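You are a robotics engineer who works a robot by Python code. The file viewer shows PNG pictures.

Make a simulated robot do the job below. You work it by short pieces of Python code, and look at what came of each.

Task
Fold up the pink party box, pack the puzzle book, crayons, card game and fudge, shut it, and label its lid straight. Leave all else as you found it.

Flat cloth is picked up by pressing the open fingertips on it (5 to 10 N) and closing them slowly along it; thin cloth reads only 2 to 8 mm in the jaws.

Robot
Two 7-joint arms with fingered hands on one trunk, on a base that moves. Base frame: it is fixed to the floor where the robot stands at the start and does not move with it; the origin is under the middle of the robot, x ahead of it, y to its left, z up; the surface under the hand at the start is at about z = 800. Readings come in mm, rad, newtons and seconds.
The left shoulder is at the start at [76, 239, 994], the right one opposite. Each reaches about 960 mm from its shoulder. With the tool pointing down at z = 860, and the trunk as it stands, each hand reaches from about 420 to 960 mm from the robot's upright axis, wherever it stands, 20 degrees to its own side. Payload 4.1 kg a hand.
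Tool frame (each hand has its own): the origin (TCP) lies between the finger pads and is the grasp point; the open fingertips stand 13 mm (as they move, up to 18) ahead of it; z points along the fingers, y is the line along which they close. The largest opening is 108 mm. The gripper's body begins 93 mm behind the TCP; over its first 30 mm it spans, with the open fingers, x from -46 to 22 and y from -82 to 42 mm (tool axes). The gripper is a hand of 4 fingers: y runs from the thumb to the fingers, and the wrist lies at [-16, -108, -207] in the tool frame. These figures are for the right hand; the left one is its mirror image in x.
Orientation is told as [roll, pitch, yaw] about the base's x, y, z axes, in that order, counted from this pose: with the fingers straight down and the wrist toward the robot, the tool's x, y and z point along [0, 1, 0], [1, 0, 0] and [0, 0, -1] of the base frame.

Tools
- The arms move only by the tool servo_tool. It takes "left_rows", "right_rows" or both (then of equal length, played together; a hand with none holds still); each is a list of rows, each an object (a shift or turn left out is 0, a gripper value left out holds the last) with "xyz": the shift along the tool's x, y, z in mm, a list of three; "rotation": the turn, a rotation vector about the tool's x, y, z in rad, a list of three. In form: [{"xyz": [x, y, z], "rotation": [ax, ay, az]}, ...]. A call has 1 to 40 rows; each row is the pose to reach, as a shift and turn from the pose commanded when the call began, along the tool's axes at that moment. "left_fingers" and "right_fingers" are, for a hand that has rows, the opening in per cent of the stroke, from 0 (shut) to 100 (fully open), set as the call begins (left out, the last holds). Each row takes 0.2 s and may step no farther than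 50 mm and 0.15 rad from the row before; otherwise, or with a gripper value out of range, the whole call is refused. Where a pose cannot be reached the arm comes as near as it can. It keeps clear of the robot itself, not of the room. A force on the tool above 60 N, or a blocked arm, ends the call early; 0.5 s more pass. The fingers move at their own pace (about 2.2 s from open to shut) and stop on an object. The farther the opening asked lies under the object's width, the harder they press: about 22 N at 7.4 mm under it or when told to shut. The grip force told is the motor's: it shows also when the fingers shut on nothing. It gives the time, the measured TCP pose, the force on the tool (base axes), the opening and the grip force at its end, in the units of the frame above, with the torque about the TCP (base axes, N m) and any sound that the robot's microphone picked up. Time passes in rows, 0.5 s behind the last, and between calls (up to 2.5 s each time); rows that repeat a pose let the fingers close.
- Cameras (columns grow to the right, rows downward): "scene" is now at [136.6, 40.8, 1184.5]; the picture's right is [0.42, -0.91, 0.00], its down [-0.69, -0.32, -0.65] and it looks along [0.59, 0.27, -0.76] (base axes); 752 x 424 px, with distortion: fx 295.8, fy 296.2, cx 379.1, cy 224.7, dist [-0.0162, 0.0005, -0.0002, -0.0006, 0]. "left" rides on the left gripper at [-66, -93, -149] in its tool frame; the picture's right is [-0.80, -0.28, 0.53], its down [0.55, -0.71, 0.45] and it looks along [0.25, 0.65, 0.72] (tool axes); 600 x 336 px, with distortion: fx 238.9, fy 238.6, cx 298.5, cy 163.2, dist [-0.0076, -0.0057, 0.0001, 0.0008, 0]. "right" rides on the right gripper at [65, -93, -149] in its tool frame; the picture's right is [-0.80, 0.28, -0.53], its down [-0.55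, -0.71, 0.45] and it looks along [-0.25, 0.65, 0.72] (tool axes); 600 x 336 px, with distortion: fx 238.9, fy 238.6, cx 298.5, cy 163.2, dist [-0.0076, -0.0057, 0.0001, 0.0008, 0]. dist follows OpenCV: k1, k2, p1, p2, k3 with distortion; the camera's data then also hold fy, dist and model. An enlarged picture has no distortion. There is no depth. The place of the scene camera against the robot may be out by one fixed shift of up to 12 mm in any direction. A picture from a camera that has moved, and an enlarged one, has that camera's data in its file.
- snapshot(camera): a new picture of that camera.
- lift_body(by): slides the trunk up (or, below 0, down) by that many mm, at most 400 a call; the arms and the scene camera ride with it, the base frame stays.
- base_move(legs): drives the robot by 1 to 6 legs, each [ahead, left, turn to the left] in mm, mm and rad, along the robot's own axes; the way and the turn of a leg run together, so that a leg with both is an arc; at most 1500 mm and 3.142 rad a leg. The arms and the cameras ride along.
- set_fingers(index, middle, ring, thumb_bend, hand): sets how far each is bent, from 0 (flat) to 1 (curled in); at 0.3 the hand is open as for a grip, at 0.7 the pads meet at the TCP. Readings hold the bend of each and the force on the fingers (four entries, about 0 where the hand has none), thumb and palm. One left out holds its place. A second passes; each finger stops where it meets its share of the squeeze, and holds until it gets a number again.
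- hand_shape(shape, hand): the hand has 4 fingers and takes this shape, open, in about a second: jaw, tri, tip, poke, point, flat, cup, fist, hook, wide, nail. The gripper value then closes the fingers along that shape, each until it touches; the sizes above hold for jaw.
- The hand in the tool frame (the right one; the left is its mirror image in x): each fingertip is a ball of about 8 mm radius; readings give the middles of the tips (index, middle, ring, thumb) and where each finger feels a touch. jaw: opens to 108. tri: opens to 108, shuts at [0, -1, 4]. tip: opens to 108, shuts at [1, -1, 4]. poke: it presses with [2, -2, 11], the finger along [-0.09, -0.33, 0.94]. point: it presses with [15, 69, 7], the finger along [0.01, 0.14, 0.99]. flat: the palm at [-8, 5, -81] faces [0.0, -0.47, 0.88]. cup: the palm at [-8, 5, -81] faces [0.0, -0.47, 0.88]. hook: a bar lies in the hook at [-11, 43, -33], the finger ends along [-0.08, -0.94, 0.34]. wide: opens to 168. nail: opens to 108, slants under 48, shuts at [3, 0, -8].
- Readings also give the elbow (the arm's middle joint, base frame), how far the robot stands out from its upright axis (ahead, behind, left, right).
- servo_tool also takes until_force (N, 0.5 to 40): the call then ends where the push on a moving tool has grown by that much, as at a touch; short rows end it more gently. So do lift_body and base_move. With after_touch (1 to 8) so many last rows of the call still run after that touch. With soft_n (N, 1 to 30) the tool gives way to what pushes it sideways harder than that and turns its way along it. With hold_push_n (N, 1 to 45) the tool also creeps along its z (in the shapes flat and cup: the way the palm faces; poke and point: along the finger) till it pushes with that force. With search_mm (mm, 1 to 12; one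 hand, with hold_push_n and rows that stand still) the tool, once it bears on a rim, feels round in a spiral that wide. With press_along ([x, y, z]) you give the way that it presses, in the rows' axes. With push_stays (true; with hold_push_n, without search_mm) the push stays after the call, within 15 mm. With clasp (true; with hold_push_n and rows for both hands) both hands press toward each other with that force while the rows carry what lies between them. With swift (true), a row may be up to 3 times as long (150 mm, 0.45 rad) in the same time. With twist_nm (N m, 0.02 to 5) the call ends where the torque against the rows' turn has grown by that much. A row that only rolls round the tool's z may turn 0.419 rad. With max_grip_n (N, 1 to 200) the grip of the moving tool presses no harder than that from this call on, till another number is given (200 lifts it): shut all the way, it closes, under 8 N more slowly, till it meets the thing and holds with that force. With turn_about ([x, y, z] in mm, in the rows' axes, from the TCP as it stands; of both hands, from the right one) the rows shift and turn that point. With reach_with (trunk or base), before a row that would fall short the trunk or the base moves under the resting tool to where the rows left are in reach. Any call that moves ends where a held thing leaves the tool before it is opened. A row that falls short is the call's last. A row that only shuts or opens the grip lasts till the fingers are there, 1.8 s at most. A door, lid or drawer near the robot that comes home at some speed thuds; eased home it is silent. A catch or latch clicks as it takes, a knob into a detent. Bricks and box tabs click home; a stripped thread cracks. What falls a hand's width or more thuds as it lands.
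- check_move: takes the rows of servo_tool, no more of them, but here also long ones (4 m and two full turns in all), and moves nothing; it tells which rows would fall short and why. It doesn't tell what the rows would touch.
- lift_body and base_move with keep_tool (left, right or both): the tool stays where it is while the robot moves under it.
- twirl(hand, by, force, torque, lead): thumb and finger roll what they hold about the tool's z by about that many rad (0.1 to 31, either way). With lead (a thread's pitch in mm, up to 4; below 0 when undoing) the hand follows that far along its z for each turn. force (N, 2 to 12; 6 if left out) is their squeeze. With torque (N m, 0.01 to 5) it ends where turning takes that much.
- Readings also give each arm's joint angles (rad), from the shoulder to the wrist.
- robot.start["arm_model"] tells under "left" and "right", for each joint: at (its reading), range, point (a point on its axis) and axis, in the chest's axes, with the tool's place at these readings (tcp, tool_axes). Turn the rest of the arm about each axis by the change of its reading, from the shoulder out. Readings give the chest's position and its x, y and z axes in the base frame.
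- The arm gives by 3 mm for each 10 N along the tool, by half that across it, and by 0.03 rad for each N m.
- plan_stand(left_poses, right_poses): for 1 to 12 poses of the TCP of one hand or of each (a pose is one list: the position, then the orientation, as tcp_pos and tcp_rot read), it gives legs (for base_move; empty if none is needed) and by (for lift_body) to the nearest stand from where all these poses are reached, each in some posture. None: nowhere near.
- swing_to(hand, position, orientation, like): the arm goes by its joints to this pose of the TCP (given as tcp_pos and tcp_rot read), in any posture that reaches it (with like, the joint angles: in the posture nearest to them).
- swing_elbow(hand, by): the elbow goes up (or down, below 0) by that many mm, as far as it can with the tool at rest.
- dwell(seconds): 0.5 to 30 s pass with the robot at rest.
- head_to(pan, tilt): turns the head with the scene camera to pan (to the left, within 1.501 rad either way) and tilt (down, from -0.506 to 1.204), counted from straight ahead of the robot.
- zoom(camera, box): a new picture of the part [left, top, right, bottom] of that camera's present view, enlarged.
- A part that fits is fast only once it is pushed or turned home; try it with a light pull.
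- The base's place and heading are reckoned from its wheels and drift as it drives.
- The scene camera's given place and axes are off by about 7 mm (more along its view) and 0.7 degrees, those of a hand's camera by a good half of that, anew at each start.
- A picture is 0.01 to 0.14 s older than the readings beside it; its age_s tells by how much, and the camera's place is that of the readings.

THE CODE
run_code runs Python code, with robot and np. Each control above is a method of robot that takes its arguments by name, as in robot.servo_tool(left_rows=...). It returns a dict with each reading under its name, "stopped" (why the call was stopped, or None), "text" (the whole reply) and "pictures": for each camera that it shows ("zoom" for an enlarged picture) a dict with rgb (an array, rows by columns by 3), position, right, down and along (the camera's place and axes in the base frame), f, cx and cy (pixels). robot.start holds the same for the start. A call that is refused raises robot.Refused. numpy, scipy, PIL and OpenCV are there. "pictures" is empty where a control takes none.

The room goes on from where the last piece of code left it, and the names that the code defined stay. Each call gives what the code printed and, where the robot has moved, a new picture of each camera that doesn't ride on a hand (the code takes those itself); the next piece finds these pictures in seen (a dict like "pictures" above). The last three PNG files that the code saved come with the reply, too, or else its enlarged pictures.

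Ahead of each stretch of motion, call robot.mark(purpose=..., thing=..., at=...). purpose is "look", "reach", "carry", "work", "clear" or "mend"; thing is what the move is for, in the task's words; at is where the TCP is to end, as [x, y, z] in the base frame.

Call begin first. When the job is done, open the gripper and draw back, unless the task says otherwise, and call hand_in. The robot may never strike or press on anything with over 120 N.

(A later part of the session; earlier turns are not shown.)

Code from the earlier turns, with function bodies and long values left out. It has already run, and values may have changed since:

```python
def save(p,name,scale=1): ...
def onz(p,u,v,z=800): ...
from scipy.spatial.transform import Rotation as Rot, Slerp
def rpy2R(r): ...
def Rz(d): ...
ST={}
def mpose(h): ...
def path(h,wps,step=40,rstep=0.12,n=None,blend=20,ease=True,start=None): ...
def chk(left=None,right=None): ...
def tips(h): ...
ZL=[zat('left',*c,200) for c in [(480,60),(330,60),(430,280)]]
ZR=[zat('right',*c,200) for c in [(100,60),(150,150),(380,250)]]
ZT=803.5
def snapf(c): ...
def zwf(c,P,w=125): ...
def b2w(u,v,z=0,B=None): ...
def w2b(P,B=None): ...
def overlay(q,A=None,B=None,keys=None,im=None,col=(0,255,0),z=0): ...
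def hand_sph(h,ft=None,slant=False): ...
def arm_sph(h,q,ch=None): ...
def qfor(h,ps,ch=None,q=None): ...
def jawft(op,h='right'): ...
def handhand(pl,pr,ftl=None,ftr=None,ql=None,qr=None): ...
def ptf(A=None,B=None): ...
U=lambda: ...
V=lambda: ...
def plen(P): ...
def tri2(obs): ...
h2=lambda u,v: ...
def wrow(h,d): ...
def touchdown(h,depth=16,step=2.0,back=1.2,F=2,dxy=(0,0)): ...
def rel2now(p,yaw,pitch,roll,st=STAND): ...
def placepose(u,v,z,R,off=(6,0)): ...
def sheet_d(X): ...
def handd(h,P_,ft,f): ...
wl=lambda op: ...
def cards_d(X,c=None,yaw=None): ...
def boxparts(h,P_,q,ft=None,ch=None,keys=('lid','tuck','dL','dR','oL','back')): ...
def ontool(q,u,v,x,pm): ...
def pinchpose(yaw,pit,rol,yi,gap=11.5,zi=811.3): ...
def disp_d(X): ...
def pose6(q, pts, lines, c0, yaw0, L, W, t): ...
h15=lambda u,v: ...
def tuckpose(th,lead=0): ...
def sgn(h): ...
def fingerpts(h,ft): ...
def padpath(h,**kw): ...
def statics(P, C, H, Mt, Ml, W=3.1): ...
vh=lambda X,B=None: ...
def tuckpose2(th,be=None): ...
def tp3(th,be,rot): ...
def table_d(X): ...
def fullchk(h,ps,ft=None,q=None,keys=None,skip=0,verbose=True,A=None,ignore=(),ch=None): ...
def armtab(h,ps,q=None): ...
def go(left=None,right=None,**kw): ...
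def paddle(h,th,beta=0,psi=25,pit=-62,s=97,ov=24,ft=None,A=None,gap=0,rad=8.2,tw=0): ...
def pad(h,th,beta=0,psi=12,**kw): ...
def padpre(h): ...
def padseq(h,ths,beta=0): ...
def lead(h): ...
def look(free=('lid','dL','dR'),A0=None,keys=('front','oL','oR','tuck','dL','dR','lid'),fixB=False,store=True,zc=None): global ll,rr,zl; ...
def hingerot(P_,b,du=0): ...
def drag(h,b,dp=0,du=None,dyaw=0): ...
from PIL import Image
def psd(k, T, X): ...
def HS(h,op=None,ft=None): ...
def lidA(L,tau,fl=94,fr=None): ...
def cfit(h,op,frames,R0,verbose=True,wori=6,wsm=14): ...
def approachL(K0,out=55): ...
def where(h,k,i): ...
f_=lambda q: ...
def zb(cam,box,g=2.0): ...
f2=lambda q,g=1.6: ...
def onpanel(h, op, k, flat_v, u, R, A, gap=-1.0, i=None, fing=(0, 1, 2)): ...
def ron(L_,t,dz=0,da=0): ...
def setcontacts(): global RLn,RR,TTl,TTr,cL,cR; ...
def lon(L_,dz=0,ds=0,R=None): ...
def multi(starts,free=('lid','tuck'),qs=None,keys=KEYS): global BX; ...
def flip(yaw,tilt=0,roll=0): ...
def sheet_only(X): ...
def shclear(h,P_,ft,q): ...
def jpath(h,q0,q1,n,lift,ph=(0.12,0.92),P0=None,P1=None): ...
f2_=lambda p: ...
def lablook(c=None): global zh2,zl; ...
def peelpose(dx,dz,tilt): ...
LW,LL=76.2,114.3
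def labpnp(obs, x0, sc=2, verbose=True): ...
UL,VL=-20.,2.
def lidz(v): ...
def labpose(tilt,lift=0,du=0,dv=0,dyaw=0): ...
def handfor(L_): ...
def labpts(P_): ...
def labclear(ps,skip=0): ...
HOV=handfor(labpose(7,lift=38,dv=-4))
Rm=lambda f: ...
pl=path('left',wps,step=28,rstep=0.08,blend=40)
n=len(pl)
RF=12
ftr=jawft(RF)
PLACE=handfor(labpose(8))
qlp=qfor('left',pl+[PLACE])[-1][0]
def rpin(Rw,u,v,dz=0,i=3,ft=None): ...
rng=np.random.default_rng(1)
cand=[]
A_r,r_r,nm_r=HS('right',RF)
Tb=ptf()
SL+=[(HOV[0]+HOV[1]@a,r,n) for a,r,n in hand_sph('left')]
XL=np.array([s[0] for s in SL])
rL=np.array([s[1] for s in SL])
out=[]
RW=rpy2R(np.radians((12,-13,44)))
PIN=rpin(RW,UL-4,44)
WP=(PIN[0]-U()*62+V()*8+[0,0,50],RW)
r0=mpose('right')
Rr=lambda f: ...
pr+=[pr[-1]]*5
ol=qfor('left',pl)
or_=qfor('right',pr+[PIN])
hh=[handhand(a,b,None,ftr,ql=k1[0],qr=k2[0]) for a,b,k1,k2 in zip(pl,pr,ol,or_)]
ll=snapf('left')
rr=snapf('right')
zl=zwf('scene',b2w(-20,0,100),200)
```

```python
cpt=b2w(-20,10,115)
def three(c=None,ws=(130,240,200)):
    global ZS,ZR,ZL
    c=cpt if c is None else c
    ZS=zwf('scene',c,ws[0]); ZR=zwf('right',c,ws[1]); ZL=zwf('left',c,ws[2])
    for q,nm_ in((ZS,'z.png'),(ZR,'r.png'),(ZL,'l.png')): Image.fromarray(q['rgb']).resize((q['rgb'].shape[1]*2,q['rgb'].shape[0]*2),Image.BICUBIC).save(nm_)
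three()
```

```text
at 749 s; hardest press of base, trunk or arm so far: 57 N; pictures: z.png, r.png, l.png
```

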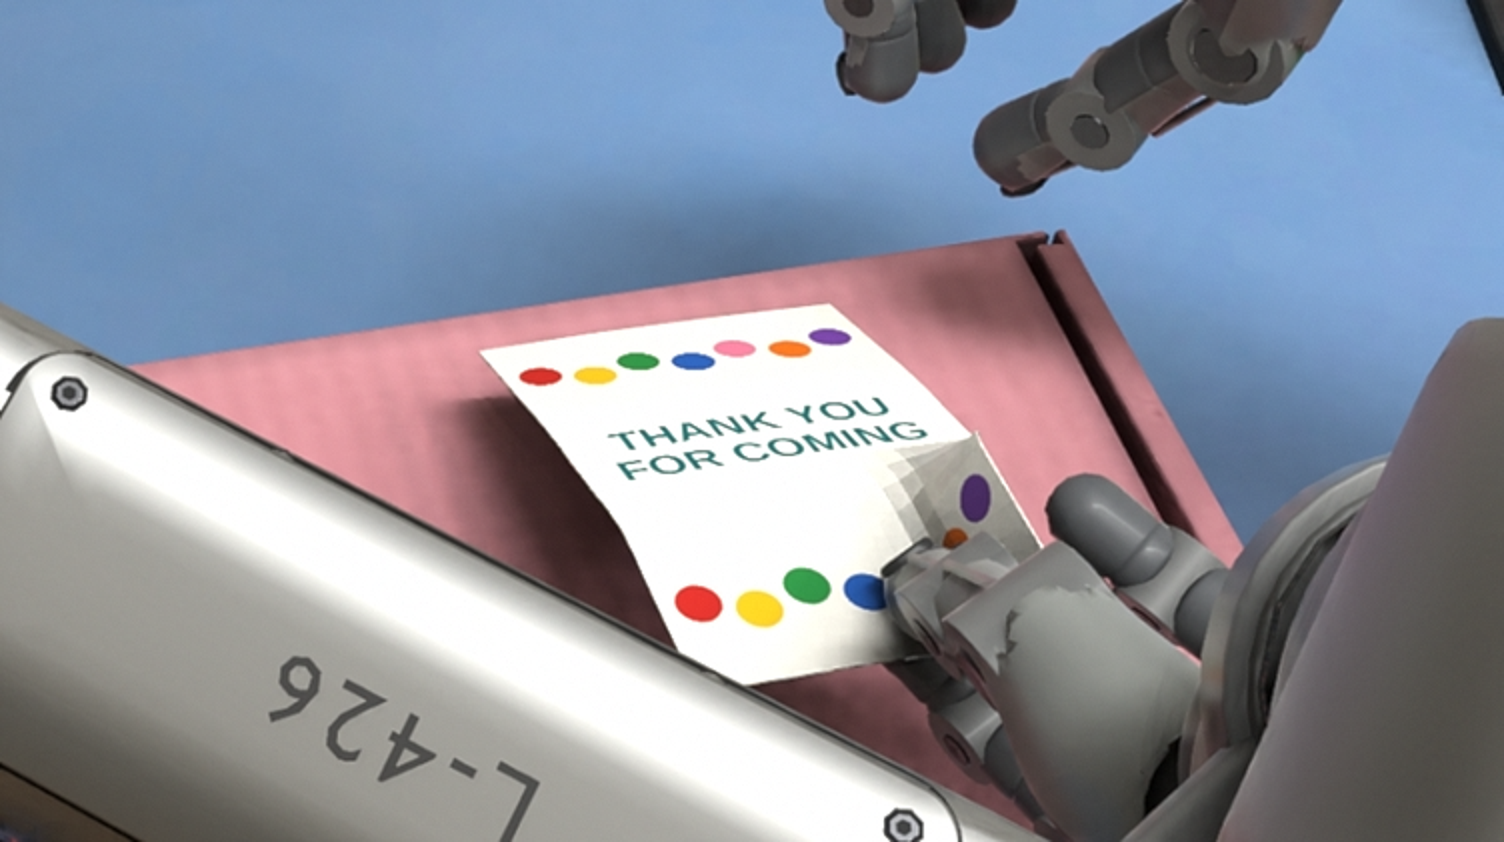

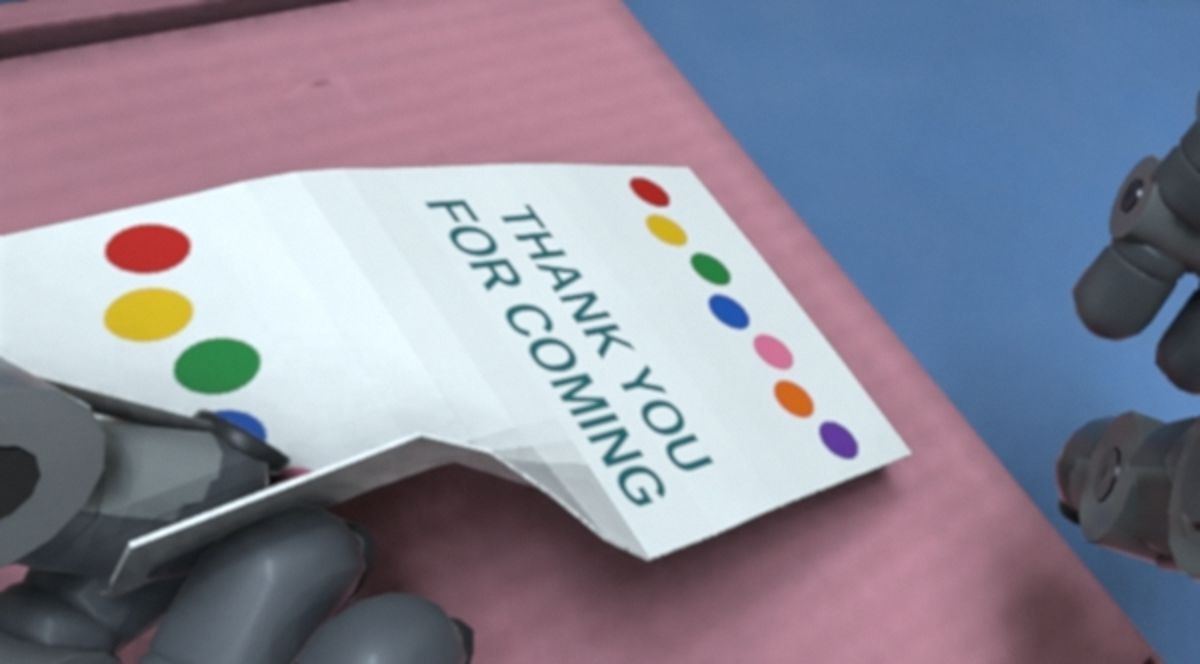

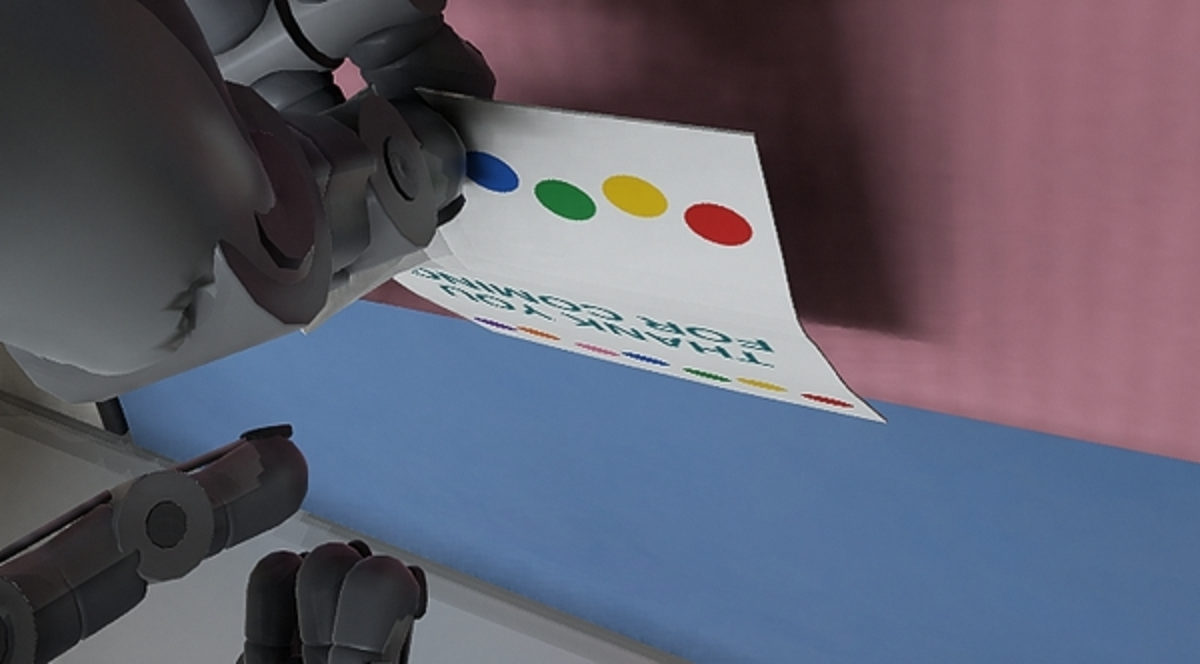

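```python
S_={'BL':(480,351),'BR':(829,304),'bred':(540,376),'bblue':(692,361),'bpurple':(829,337),'fred':(698,604),'fyellow':(759,608),'fgreen':(806,585)}
R__={'BL':(690,167),'BR':(910,454),'bred':(649,192),'bblue':(728,311),'bpurple':(839,440),'fred':(148,248),'fyellow':(148,315),'fgreen':(217,366)}
L__={'BL':(886,422),'bred':(827,401),'bblue':(645,359),'bpurple':(496,324),'fred':(718,224),'fyellow':(635,196),'fgreen':(565,200),'FL':(753,134)}
PT={}
for k in S_:
    for nm_,obs in(('SR',[(ZS,S_),(ZR,R__)]),('RL',[(ZR,R__),(ZL,L__)]),('all',[(ZS,S_),(ZR,R__),(ZL,L__)])):
        o=[(q,*f2_(d[k])) for q,d in obs if k in d]
        if len(o)>=2:
            X,e=tri2(o); PT[k,nm_]=X; print(k,nm_,np.round(w2b(X),1),end=' | ')
    print()
zt=ZT+76.9
for nm_,q,a,b in(('scene',ZS,(133,365),(1016,238)),('right',ZR,(622,0),(1160,655)),('left',ZL,(365,303),(1200,463))):
    A_,B_=[np.array(w2b(onz(q,*f2_(p),zt))) for p in(a,b)]; d=B_-A_; print(nm_,A_.round(1),B_.round(1),'edge angle',round(np.degrees(np.arctan(-d[1]/d[0])),2))
print('lid right edge scene',[np.round(w2b(onz(ZS,*f2_(p),zt)),1) for p in((1017,243),(1150,515))],'lid left edge right cam',[np.round(w2b(onz(ZR,*f2_(p),zt)),1) for p in((0,58),(345,1))])
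```

```text
BL SR [19.8 50.6 97.2] | BL RL [19.6 50.5 96.8] | BL all [19.7 50.7 96.8] | 
BR SR [-55.9  52.3  93. ] | BR all [-55.9  52.3  93. ] | 
bred SR [ 12.2  36.6 103.7] | bred RL [ 11.8  36.1 103.6] | bred all [ 12.   36.5 103.5] | 
bblue SR [-18.6  34.6 103.7] | bblue RL [-19.1  33.9 103.9] | bblue all [-18.9  34.4 103.7] | 
bpurple SR [-49.4  38.4 100. ] | bpurple RL [-49.8  37.7 100.3] | bpurple all [-49.6  38.2 100.1] | 
fred SR [  9.2 -38.4 128.1] | fred RL [  8.6 -38.7 128.4] | fred all [  8.8 -38.5 128.2] | 
fyellow SR [ -1.2 -41.4 128.1] | fyellow RL [ -1.7 -41.8 128.3] | fyellow all [ -1.5 -41.6 128.1] | 
fgreen SR [-11.4 -37.8 127.4] | fgreen RL [-12.  -38.2 127.7] | fgreen all [-11.7 -38.  127.5] | 
scene [85.1 77.  76.9] [-110.4   76.4   76.9] edge angle -0.2
right [92.2 78.2 76.9] [-112.2   77.3   76.9] edge angle -0.25
left [-100.7   76.4   76.9] [68.9 75.1 76.9] edge angle 0.44
lid right edge scene [array([-110.1,   74.9,   76.9]), array([-106.7,    0.5,   76.9])] lid left edge right cam [array([105.6, -34.9,  76.9]), array([107. ,  22.1,  76.9])]
at 749 s; hardest press of base, trunk or arm so far: 57 N; pictures: none, as the robot has not moved
```

```python
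m0=mpose('left'); farc=(PT['BL','all']+PT['BR','all'])/2
Q=Rz(-1.4)@Rot.from_rotvec(V()*np.radians(-2.5)).as_matrix()
tgt=b2w(UL,VL+LL/2,lidz(59)+4.5)
P1=(tgt+Q@(m0[0]-farc),Q@m0[1]); print(P1[0]-m0[0],lidz(59),lidz(-50))
pl=path('left',[P1],n=5); c1=fullchk('left',pl); assert c1>10
robot.mark(purpose='carry',thing='label',at=(P1[0]-[4,1,20]).round().tolist())
r=go(left=pl); cpt=b2w(-20,10,100); three()
```

```text
[  6.74   3.87 -13.11] 76.7541050813104 75.93934028676904
   left 5 err 0.001 mg 0.29 [(23, 'lid', 'index', 4), (26, 'tuck', 'index', 4), (28, 'front', 'index', 4), (58, 'dR', 'ring', 4), (59, 'iR', 'ring', 4)] q [ 1.32  0.16 -1.54  1.93  0.58 -1.64 -0.32]
t=751.3 stopped=None
 left: p=[363.8 -92.  927.1] rpy=[ 50.6  48.4 -99.7] F=[-0.4, -0.4, -0.2] M=[0.01, 0.0, -0.01] w=0.2 g=5.8 ff=[3.8, 1.5, 0.0, 0.1, 6.3, 0.0]
  >left_touch: [[-6.6, 4.9, 2.8], [4.8, 2.1, 3.9], -, [-3.8, 5.1, 2.3]]
at 751 s; hardest press of base, trunk or arm so far: 57 N; pictures: scene, z.png, r.png, l.png
```

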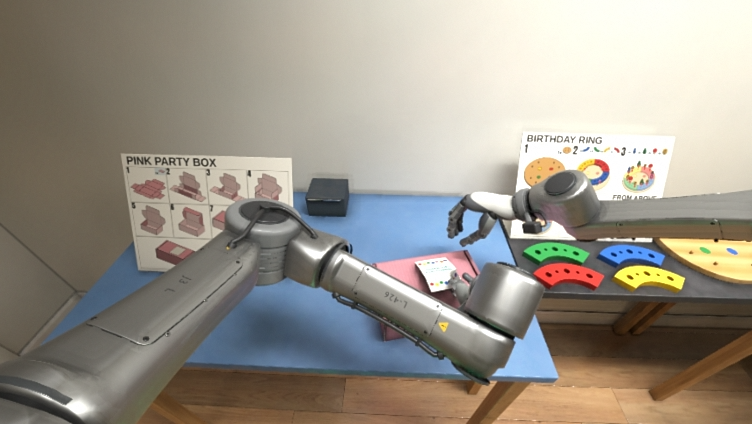

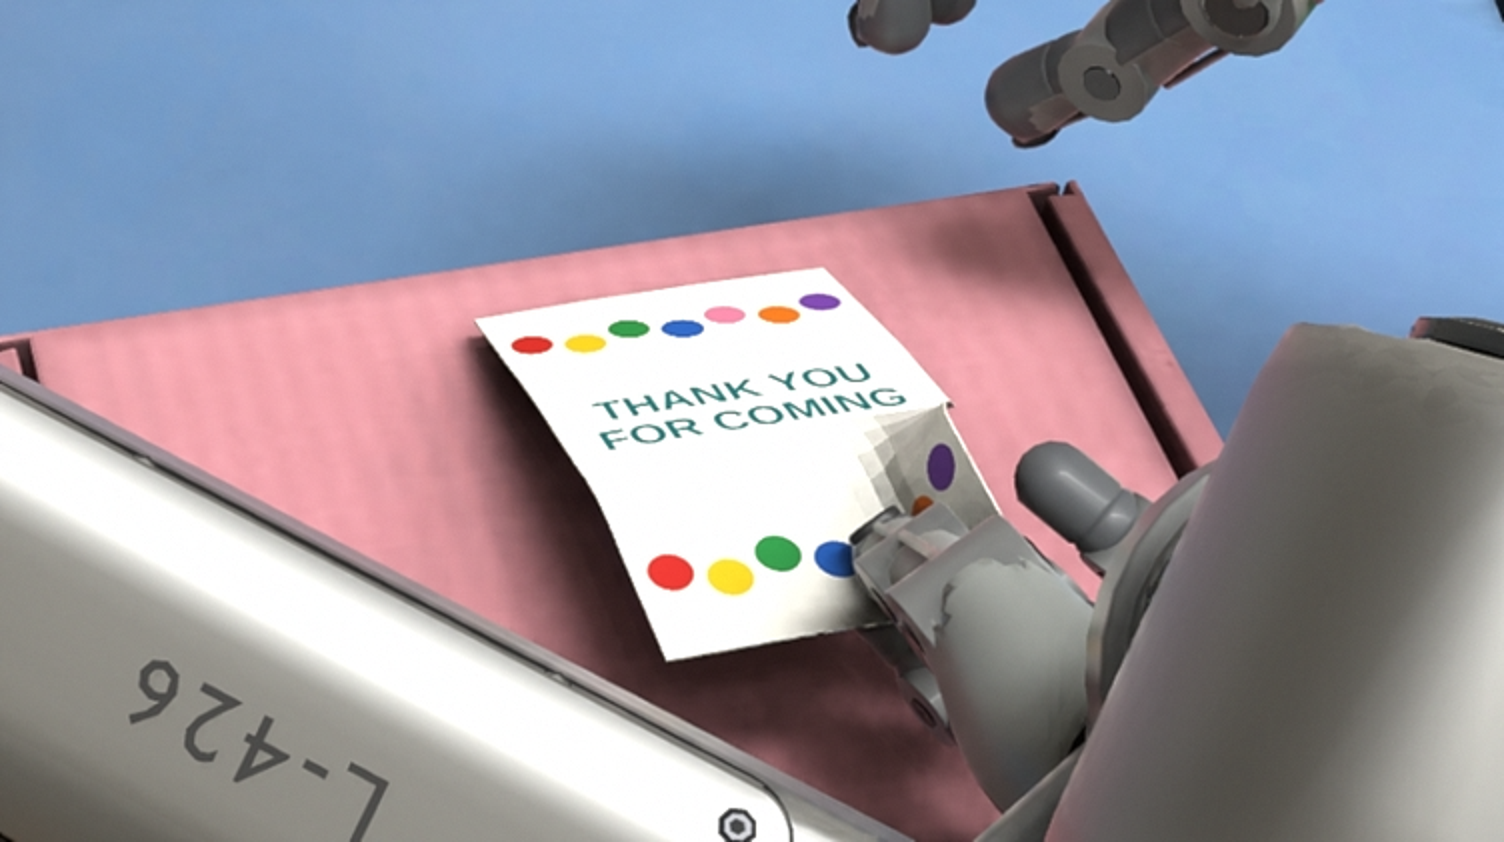

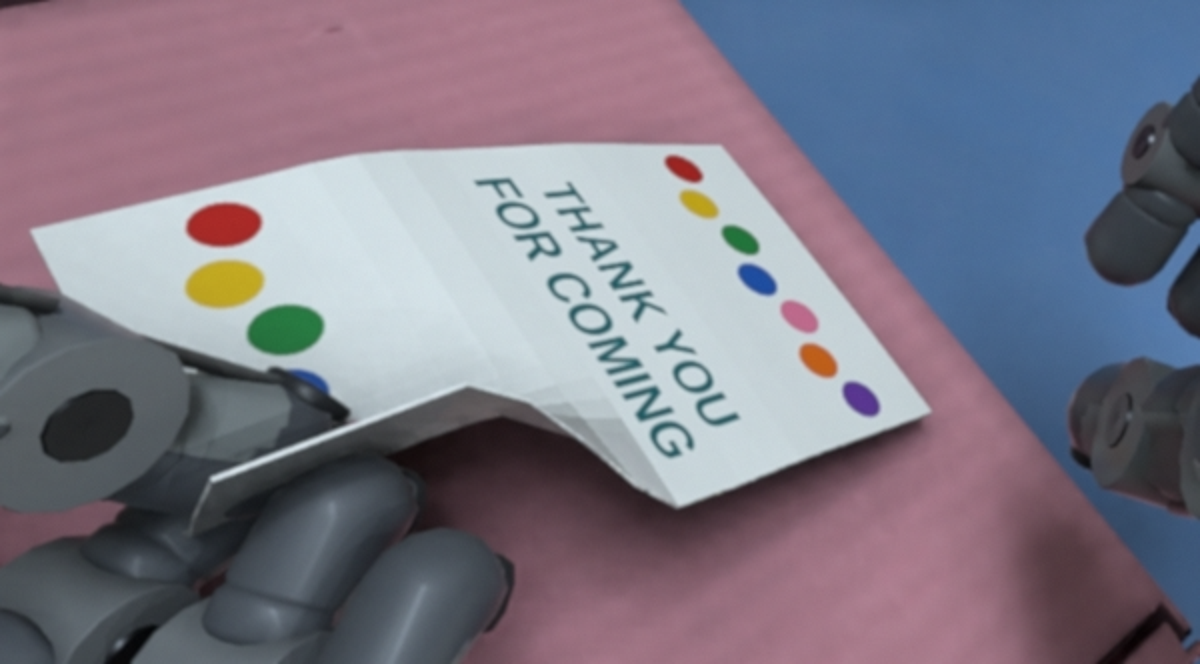

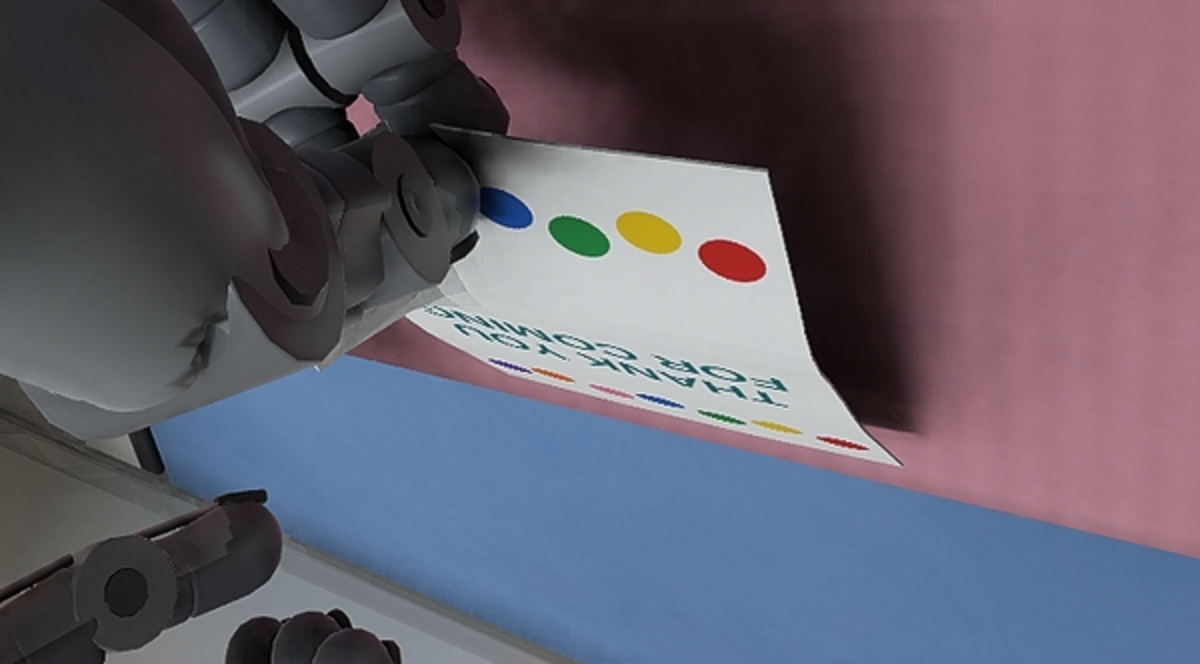

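```python
S_={'BL':(475,319),'BR':(823,267),'FL':(666,660),'bred':(532,345),'bpurple':(819,301),'fred':(670,572),'fgreen':(778,553)}
R__={'BL':(722,146),'BR':(930,412),'FL':(31,231),'bred':(683,168),'bpurple':(861,399),'fred':(224,224),'fgreen':(285,329)}
L__={'BL':(902,465),'bred':(842,442),'bpurple':(510,366),'fred':(731,261),'fgreen':(578,236),'FL':(768,171)}
for k in S_:
    X,e=tri2([(q,*f2_(d[k])) for q,d in[(ZS,S_),(ZR,R__),(ZL,L__)] if k in d]); PT[k]=X; print(k,np.round(w2b(X),1))
for nm_,q,a,b in(('scene',ZS,(33,332),(1027,188)),('right',ZR,(681,0),(1165,603)),('left',ZL,(345,356),(1200,557))):
    A_,B_=[np.array(w2b(onz(q,*f2_(p),zt))) for p in(a,b)]; d=B_-A_; print(nm_,A_.round(1),B_.round(1),'edge angle',round(np.degrees(np.arctan(-d[1]/d[0])),2))
```

```text
BL [20.  58.1 83. ]
BR [-55.9  57.8  83.3]
FL [ 19.2 -50.2 114.9]
bred [12.8 43.6 90. ]
bpurple [-49.   44.1  89.4]
fred [ 12.  -31.6 114.3]
fgreen [ -8.6 -31.6 114.5]
scene [109.   77.1  76.9] [-110.7   76.6   76.9] edge angle -0.13
right [70.7 78.7 76.9] [-112.    75.7   76.9] edge angle -0.93
left [-104.3   75.5   76.9] [65.9 74.4 76.9] edge angle 0.37
at 751 s; hardest press of base, trunk or arm so far: 57 N; pictures: none, as the robot has not moved
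```

```python
m0=mpose('left')
pl=[(m0[0]+V()*dv+[0,0,dz],m0[1]) for dv,dz in((0,-2),(0,-5),(-0.3,-8),(-1.1,-11.5),(-2,-15),(-2.8,-18),(-3.3,-20))]
c1=fullchk('left',pl); assert c1>=1
robot.mark(purpose='carry',thing='label',at=pl[-1][0].round().tolist())
r=go(left=pl,okstop=True); cpt=b2w(-20,10,85); three()
```

```text
left 7 err 0.0 mg 0.34 [(4, 'lid', 'index', 6), (6, 'tuck', 'index', 6), (8, 'front', 'index', 6), (45, 'dR', 'ring', 6), (46, 'iR', 'ring', 6)] q [ 1.29  0.14 -1.57  1.92  0.54 -1.62 -0.3 ]
t=753.0 stopped=None
 left: p=[360.4 -91.1 906.8] rpy=[ 50.7  48.5 -99.7] F=[0.6, -0.1, 0.2] M=[0.02, 0.03, -0.01] w=0.2 g=5.1 ff=[3.7, 1.4, 0.0, 0.0, 6.4, 0.1]
  >left_touch: [[-7.2, 4.4, 1.9], [5.4, 2.7, 4.3], -, [-3.9, 4.8, 1.0]]
at 753 s; hardest press of base, trunk or arm so far: 57 N; pictures: scene, z.png, r.png, l.png
```

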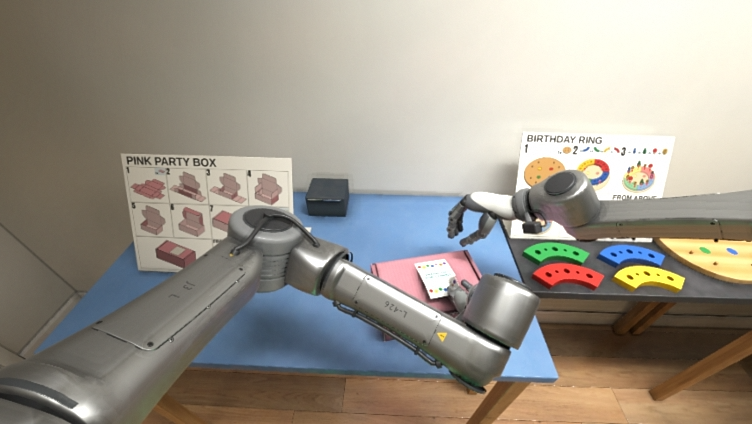

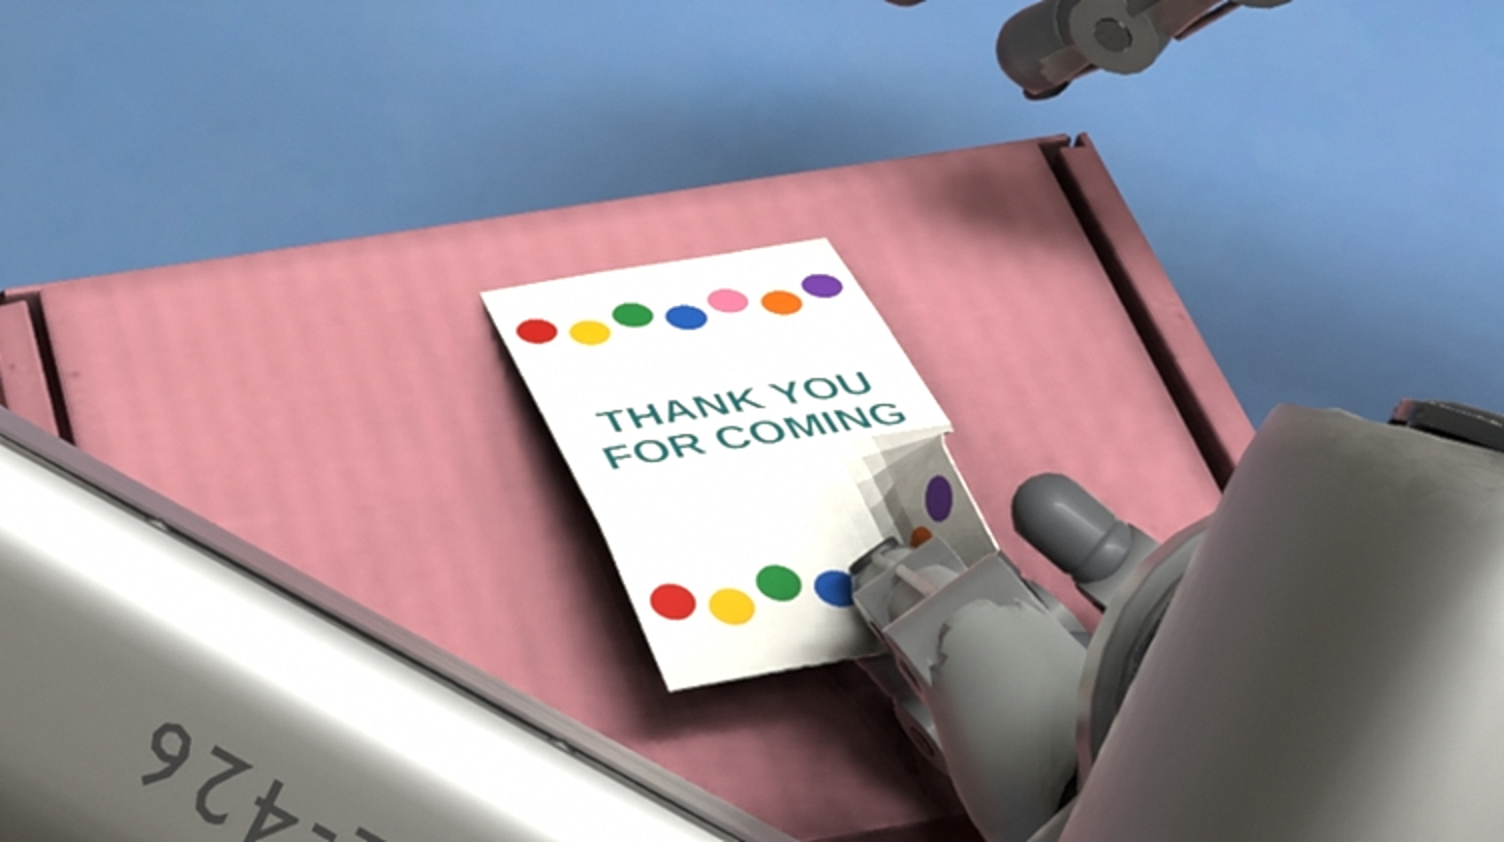

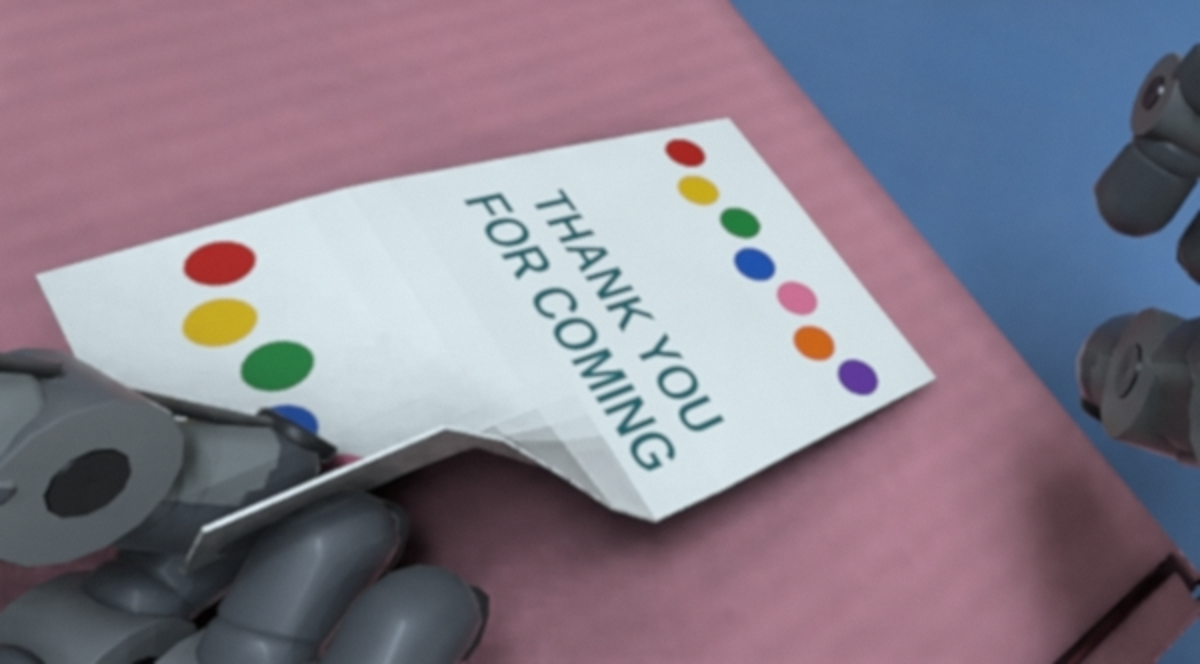

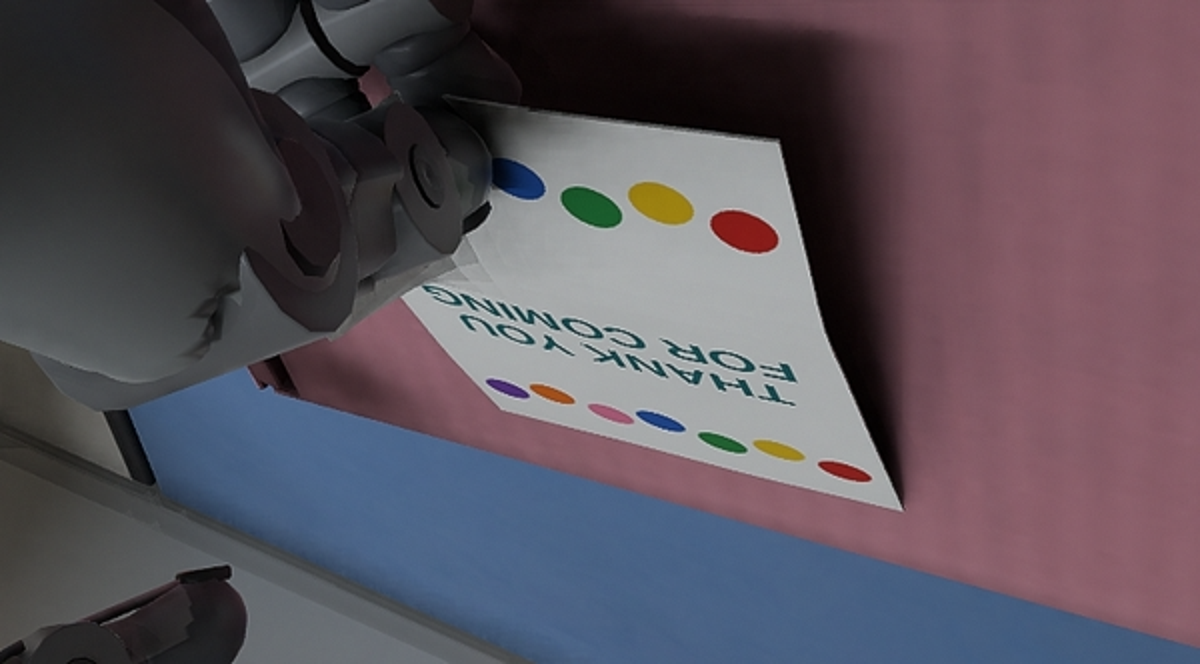

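```python
S_={'BL':(480,294),'BR':(825,238),'FL':(669,691),'bred':(536,331),'bpurple':(822,285),'fred':(672,602)}
R__={'BL':(728,118),'BR':(934,378),'FL':(37,276),'bred':(685,152),'bpurple':(858,377),'fred':(219,263)}
L__={'BL':(904,510),'BR':(501,409),'bred':(845,472),'bpurple':(508,388),'fred':(744,231),'FL':(779,141)}
for k in S_:
    X,e=tri2([(q,*f2_(d[k])) for q,d in[(ZS,S_),(ZR,R__),(ZL,L__)] if k in d]); PT[k]=X; print(k,np.round(w2b(X),1))
ftr=np.array(ST['right_fingertips']); RW=mpose('right')[1]; PIN=rpin(RW,-19,47,ft=ftr)
pr=path('right',[(PIN[0]+[0,0,26]-U()*8,RW),(PIN[0]+[0,0,9],RW)],step=22,blend=15)
fullchk('right',pr+[PIN],ignore=[('lid','thumb_tip')]); o=qfor('right',pr+[PIN]); print(min(handhand(mpose('left'),p,None,None,ql=np.array(ST['left_joint angles']),qr=k[0]) for p,k in zip(pr+[PIN],o)))
print([np.round(w2b(PIN[0]+RW@t),1).tolist() for t in ftr])
```

```text
BL [20.7 58.8 75.6]
BR [-55.5  59.4  75.6]
FL [ 19.5 -53.1  95.5]
bred [13.4 43.8 79.6]
bpurple [-48.6  44.5  79.2]
fred [ 12.5 -34.6  94.8]
   right 6 err 0.001 mg 0.62 [(1, 'back', 'middle_tip', 5), (1, 'lid', 'middle_tip', 5), (55, 'dR', 'thumb_tip', 0), (57, 'iR', 'thumb_tip', 0), (60, 'oR', 'ring_tip', 0)] q [ 1.36  1.07 -1.9   1.76 -0.46 -0.01  2.22]
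(35.6, 'wrist', 'cam')
[[3.2, 65.7, 91.4], [-12.0, 76.4, 86.2], [-26.7, 85.8, 87.6], [-19.0, 47.0, 84.7]]
at 753 s; hardest press of base, trunk or arm so far: 57 N; pictures: none, as the robot has not moved
```

```python
RW2=RW@Rot.from_rotvec([np.radians(7),0,0]).as_matrix()
d_=(ftr@RW2.T)[:,2]; 
if d_[1]-d_[3]<(ftr@RW.T)[1,2]-(ftr@RW.T)[3,2]: RW2=RW@Rot.from_rotvec([-np.radians(7),0,0]).as_matrix()
print(((ftr@RW2.T)[:,2]-(ftr@RW2.T)[3,2]).round(1))
PIN=rpin(RW2,-18,46,dz=-1,ft=ftr)
pr=path('right',[(PIN[0]+[0,0,28]-U()*8,RW2),(PIN[0]+[0,0,10],RW2)],step=22,blend=15)
c1=fullchk('right',pr+[PIN],ignore=[('lid','thumb_tip')]); o=qfor('right',pr+[PIN]); hh=min(handhand(mpose('left'),p,None,None,ql=np.array(ST['left_joint angles']),qr=k[0]) for p,k in zip(pr+[PIN],o)); print(hh)
assert c1>=2 and hh[0]>15
robot.mark(purpose='work',thing='label, press its far end onto the lid',at=PIN[0].round().tolist())
r=go(right=pr); print(np.round(w2b(tips('right')[3]),1))
m=mpose('right'); r=go(right=[(m[0]+[0,0,-2.0*(i+1)],m[1]) for i in range(9)],until_force=5,okstop=True)
print(np.round(w2b(tips('right')[3]),1),ST['left_contact_force'],[l for l in r['text'].split('\n') if 'heard' in l]); three()
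```

```text
[10.   4.9  6.2  0. ]
   right 6 err 0.002 mg 0.66 [(3, 'lid', 'middle_tip', 5), (4, 'back', 'middle_tip', 5), (55, 'dR', 'thumb_tip', 0), (57, 'iR', 'thumb_tip', 0), (61, 'oR', 'ring_tip', 0)] q [ 1.15  1.11 -1.67  1.79 -0.5  -0.06  2.12]
(16.9, 'palm', 'cam')
t=754.4 stopped=None
 right: p=[456.7 -51.  903.8] rpy=[ 12.5 -19.8  42.4] F=[1.1, -0.4, -0.4] M=[0.01, -0.02, 0.0] w=12.6 g=0.2 ff=[0.0, 0.1, 0.0, 0.1, 0.1, 0.1]
  >left_touch: [[-7.2, 4.9, 1.8], [4.9, 2.9, 3.7], -, [-3.7, 5.3, 2.4]]
[-15.2  46.4  92.9]
t=756.1 stopped=stopped in row 6 (right hand): the force on the tool changed by as much as was asked; the commanded pose now lies on the row's line, as far along as the tool got
 right: p=[456.8 -53.4 899.4] rpy=[ 12.4 -19.9  42.2] F=[0.1, -1.1, 2.8] M=[-0.03, -0.01, 0.0] w=11.4 g=0.1 ff=[0.0, 0.1, 0.0, 0.0, 2.3, 0.0]
  >left_touch: [[-6.8, 5.2, 2.5], [5.1, 2.6, 4.0], -, [-4.2, 4.8, 1.8]]
  >right_touch: [-, -, -, [-6.4, -15.7, 11.8]]
[-16.6  46.5  87.9] [1.4, 0.8, 0.7] []
at 756 s; hardest press of base, trunk or arm so far: 57 N; pictures: scene, z.png, r.png, l.png
```

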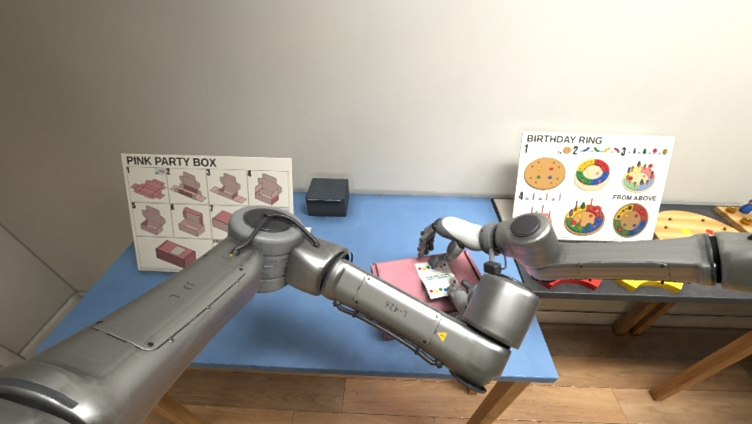

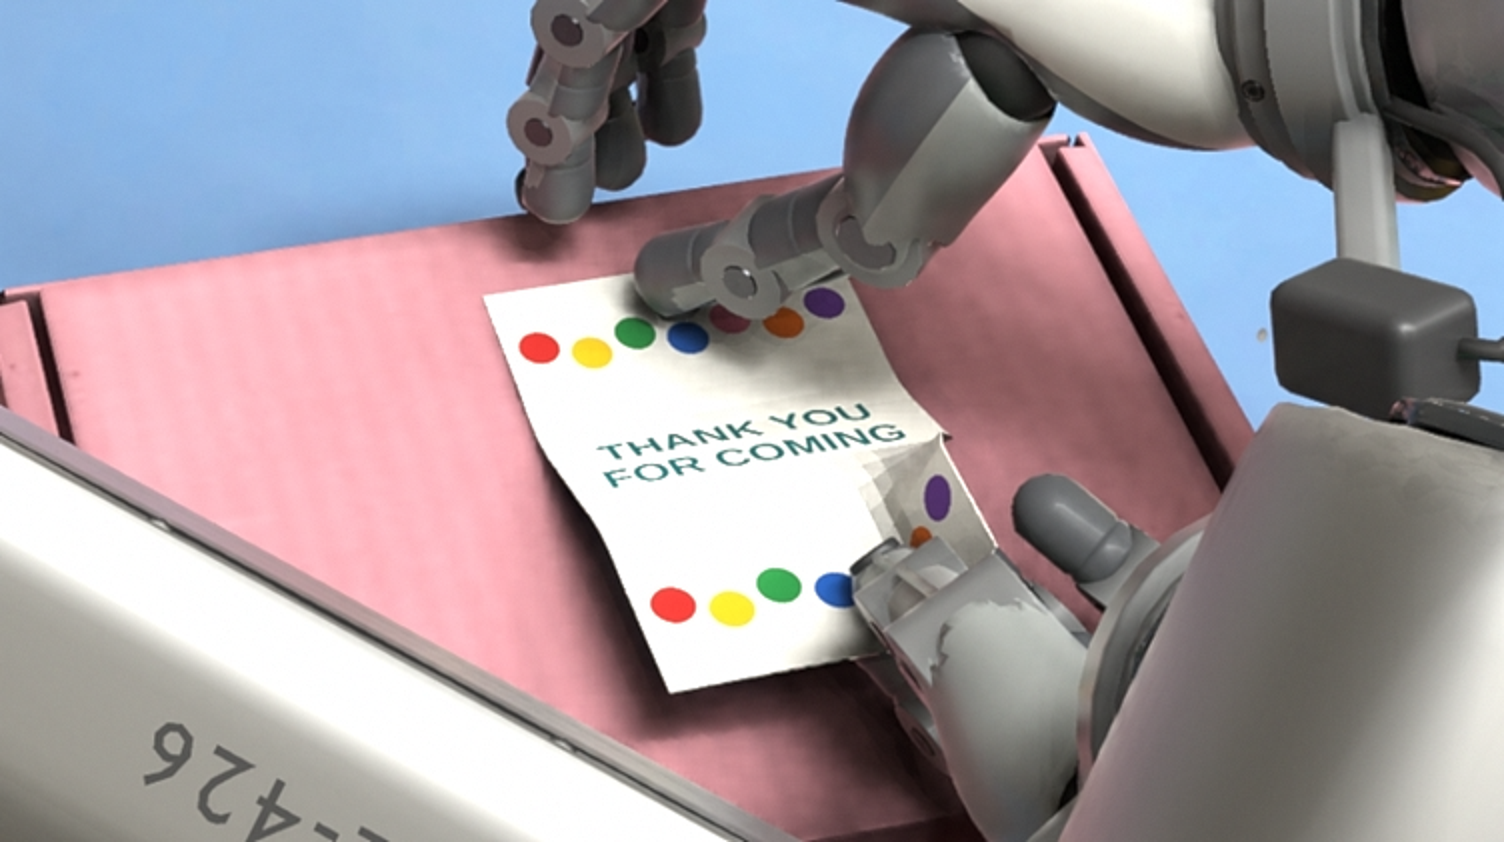

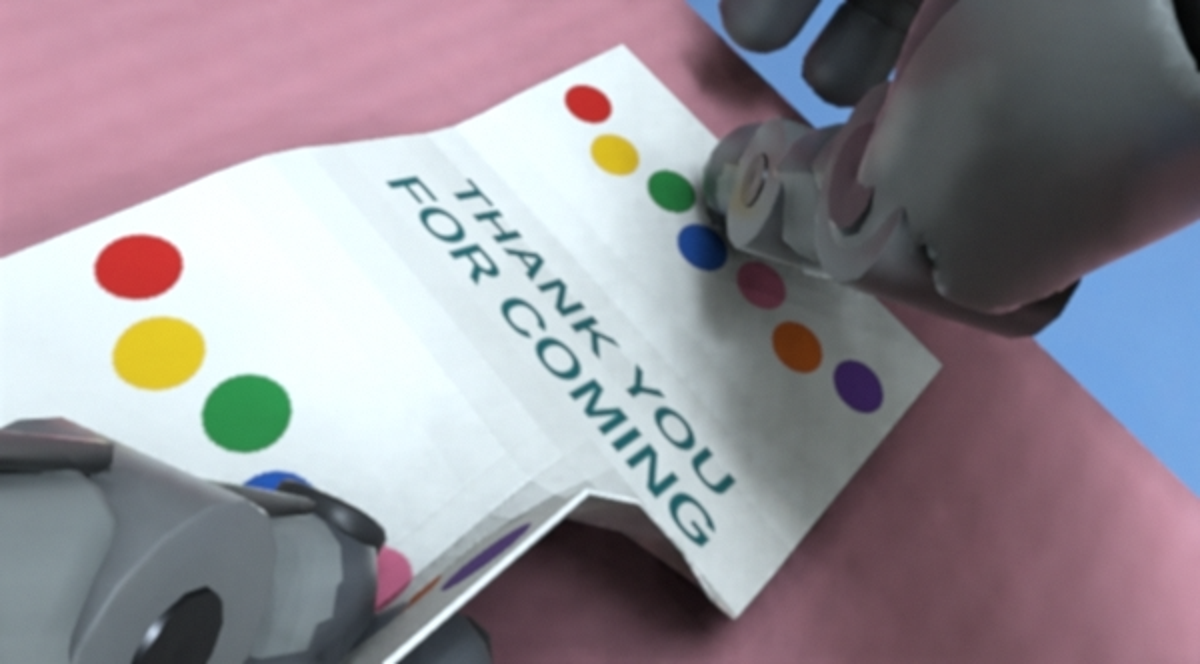

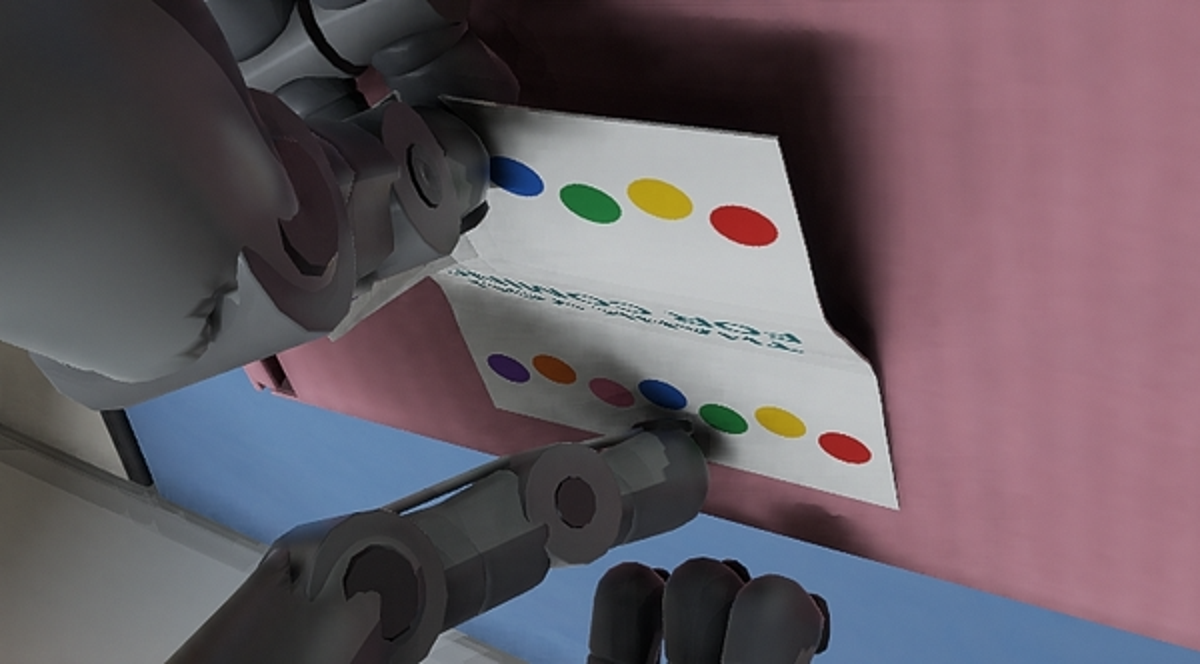

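```python
m0=mpose('left'); ft14=jawft(14,'left')
pl=[(m0[0]+V()*dv+U()*du+[0,0,dz],m0[1]) for dv,du,dz in((0,0,2.5),(0,0,4),(-3,0,4),(-10,0,4),(-20,0,4.5),(-31,1,7),(-42,5,14),(-50,12,25))]
c1=fullchk('left',pl,ft=ft14,skip=1); o=qfor('left',pl); hh=min(handhand(p,mpose('right'),ft14,None,ql=k[0],qr=np.array(ST['right_joint angles'])) for p,k in zip(pl,o)); print(hh)
assert c1>=1 and hh[0]>10
robot.mark(purpose='clear',thing='label',at=pl[-1][0].round().tolist())
r=go(left=pl,lf=14,okstop=True); print(ST['right_contact_force']); three()
```

```text
left 8 err 0.002 mg 0.2 [(2, 'front', 'index', 4), (2, 'lid', 'index', 1), (2, 'tuck', 'index', 3), (43, 'dR', 'ring', 3), (44, 'iR', 'ring', 1)] q [ 1.3   0.11 -1.55  2.05  0.57 -1.77 -0.23]
(15.4, 'palm', 'cam')
t=758.2 stopped=None
 left: p=[309.5 -92.1 931.5] rpy=[ 50.8  48.5 -99.8] F=[-0.1, -0.7, -1.1] M=[-0.01, 0.0, 0.02] w=18.1 g=0.1 ff=[0.5, 0.1, 0.0, 0.0, 0.1, 0.0]
  >left_touch: [[-3.0, 11.3, 5.4], -, -, -]
[-0.5, 1.1, -0.3]
at 758 s; hardest press of base, trunk or arm so far: 57 N; pictures: scene, z.png, r.png, l.png
```

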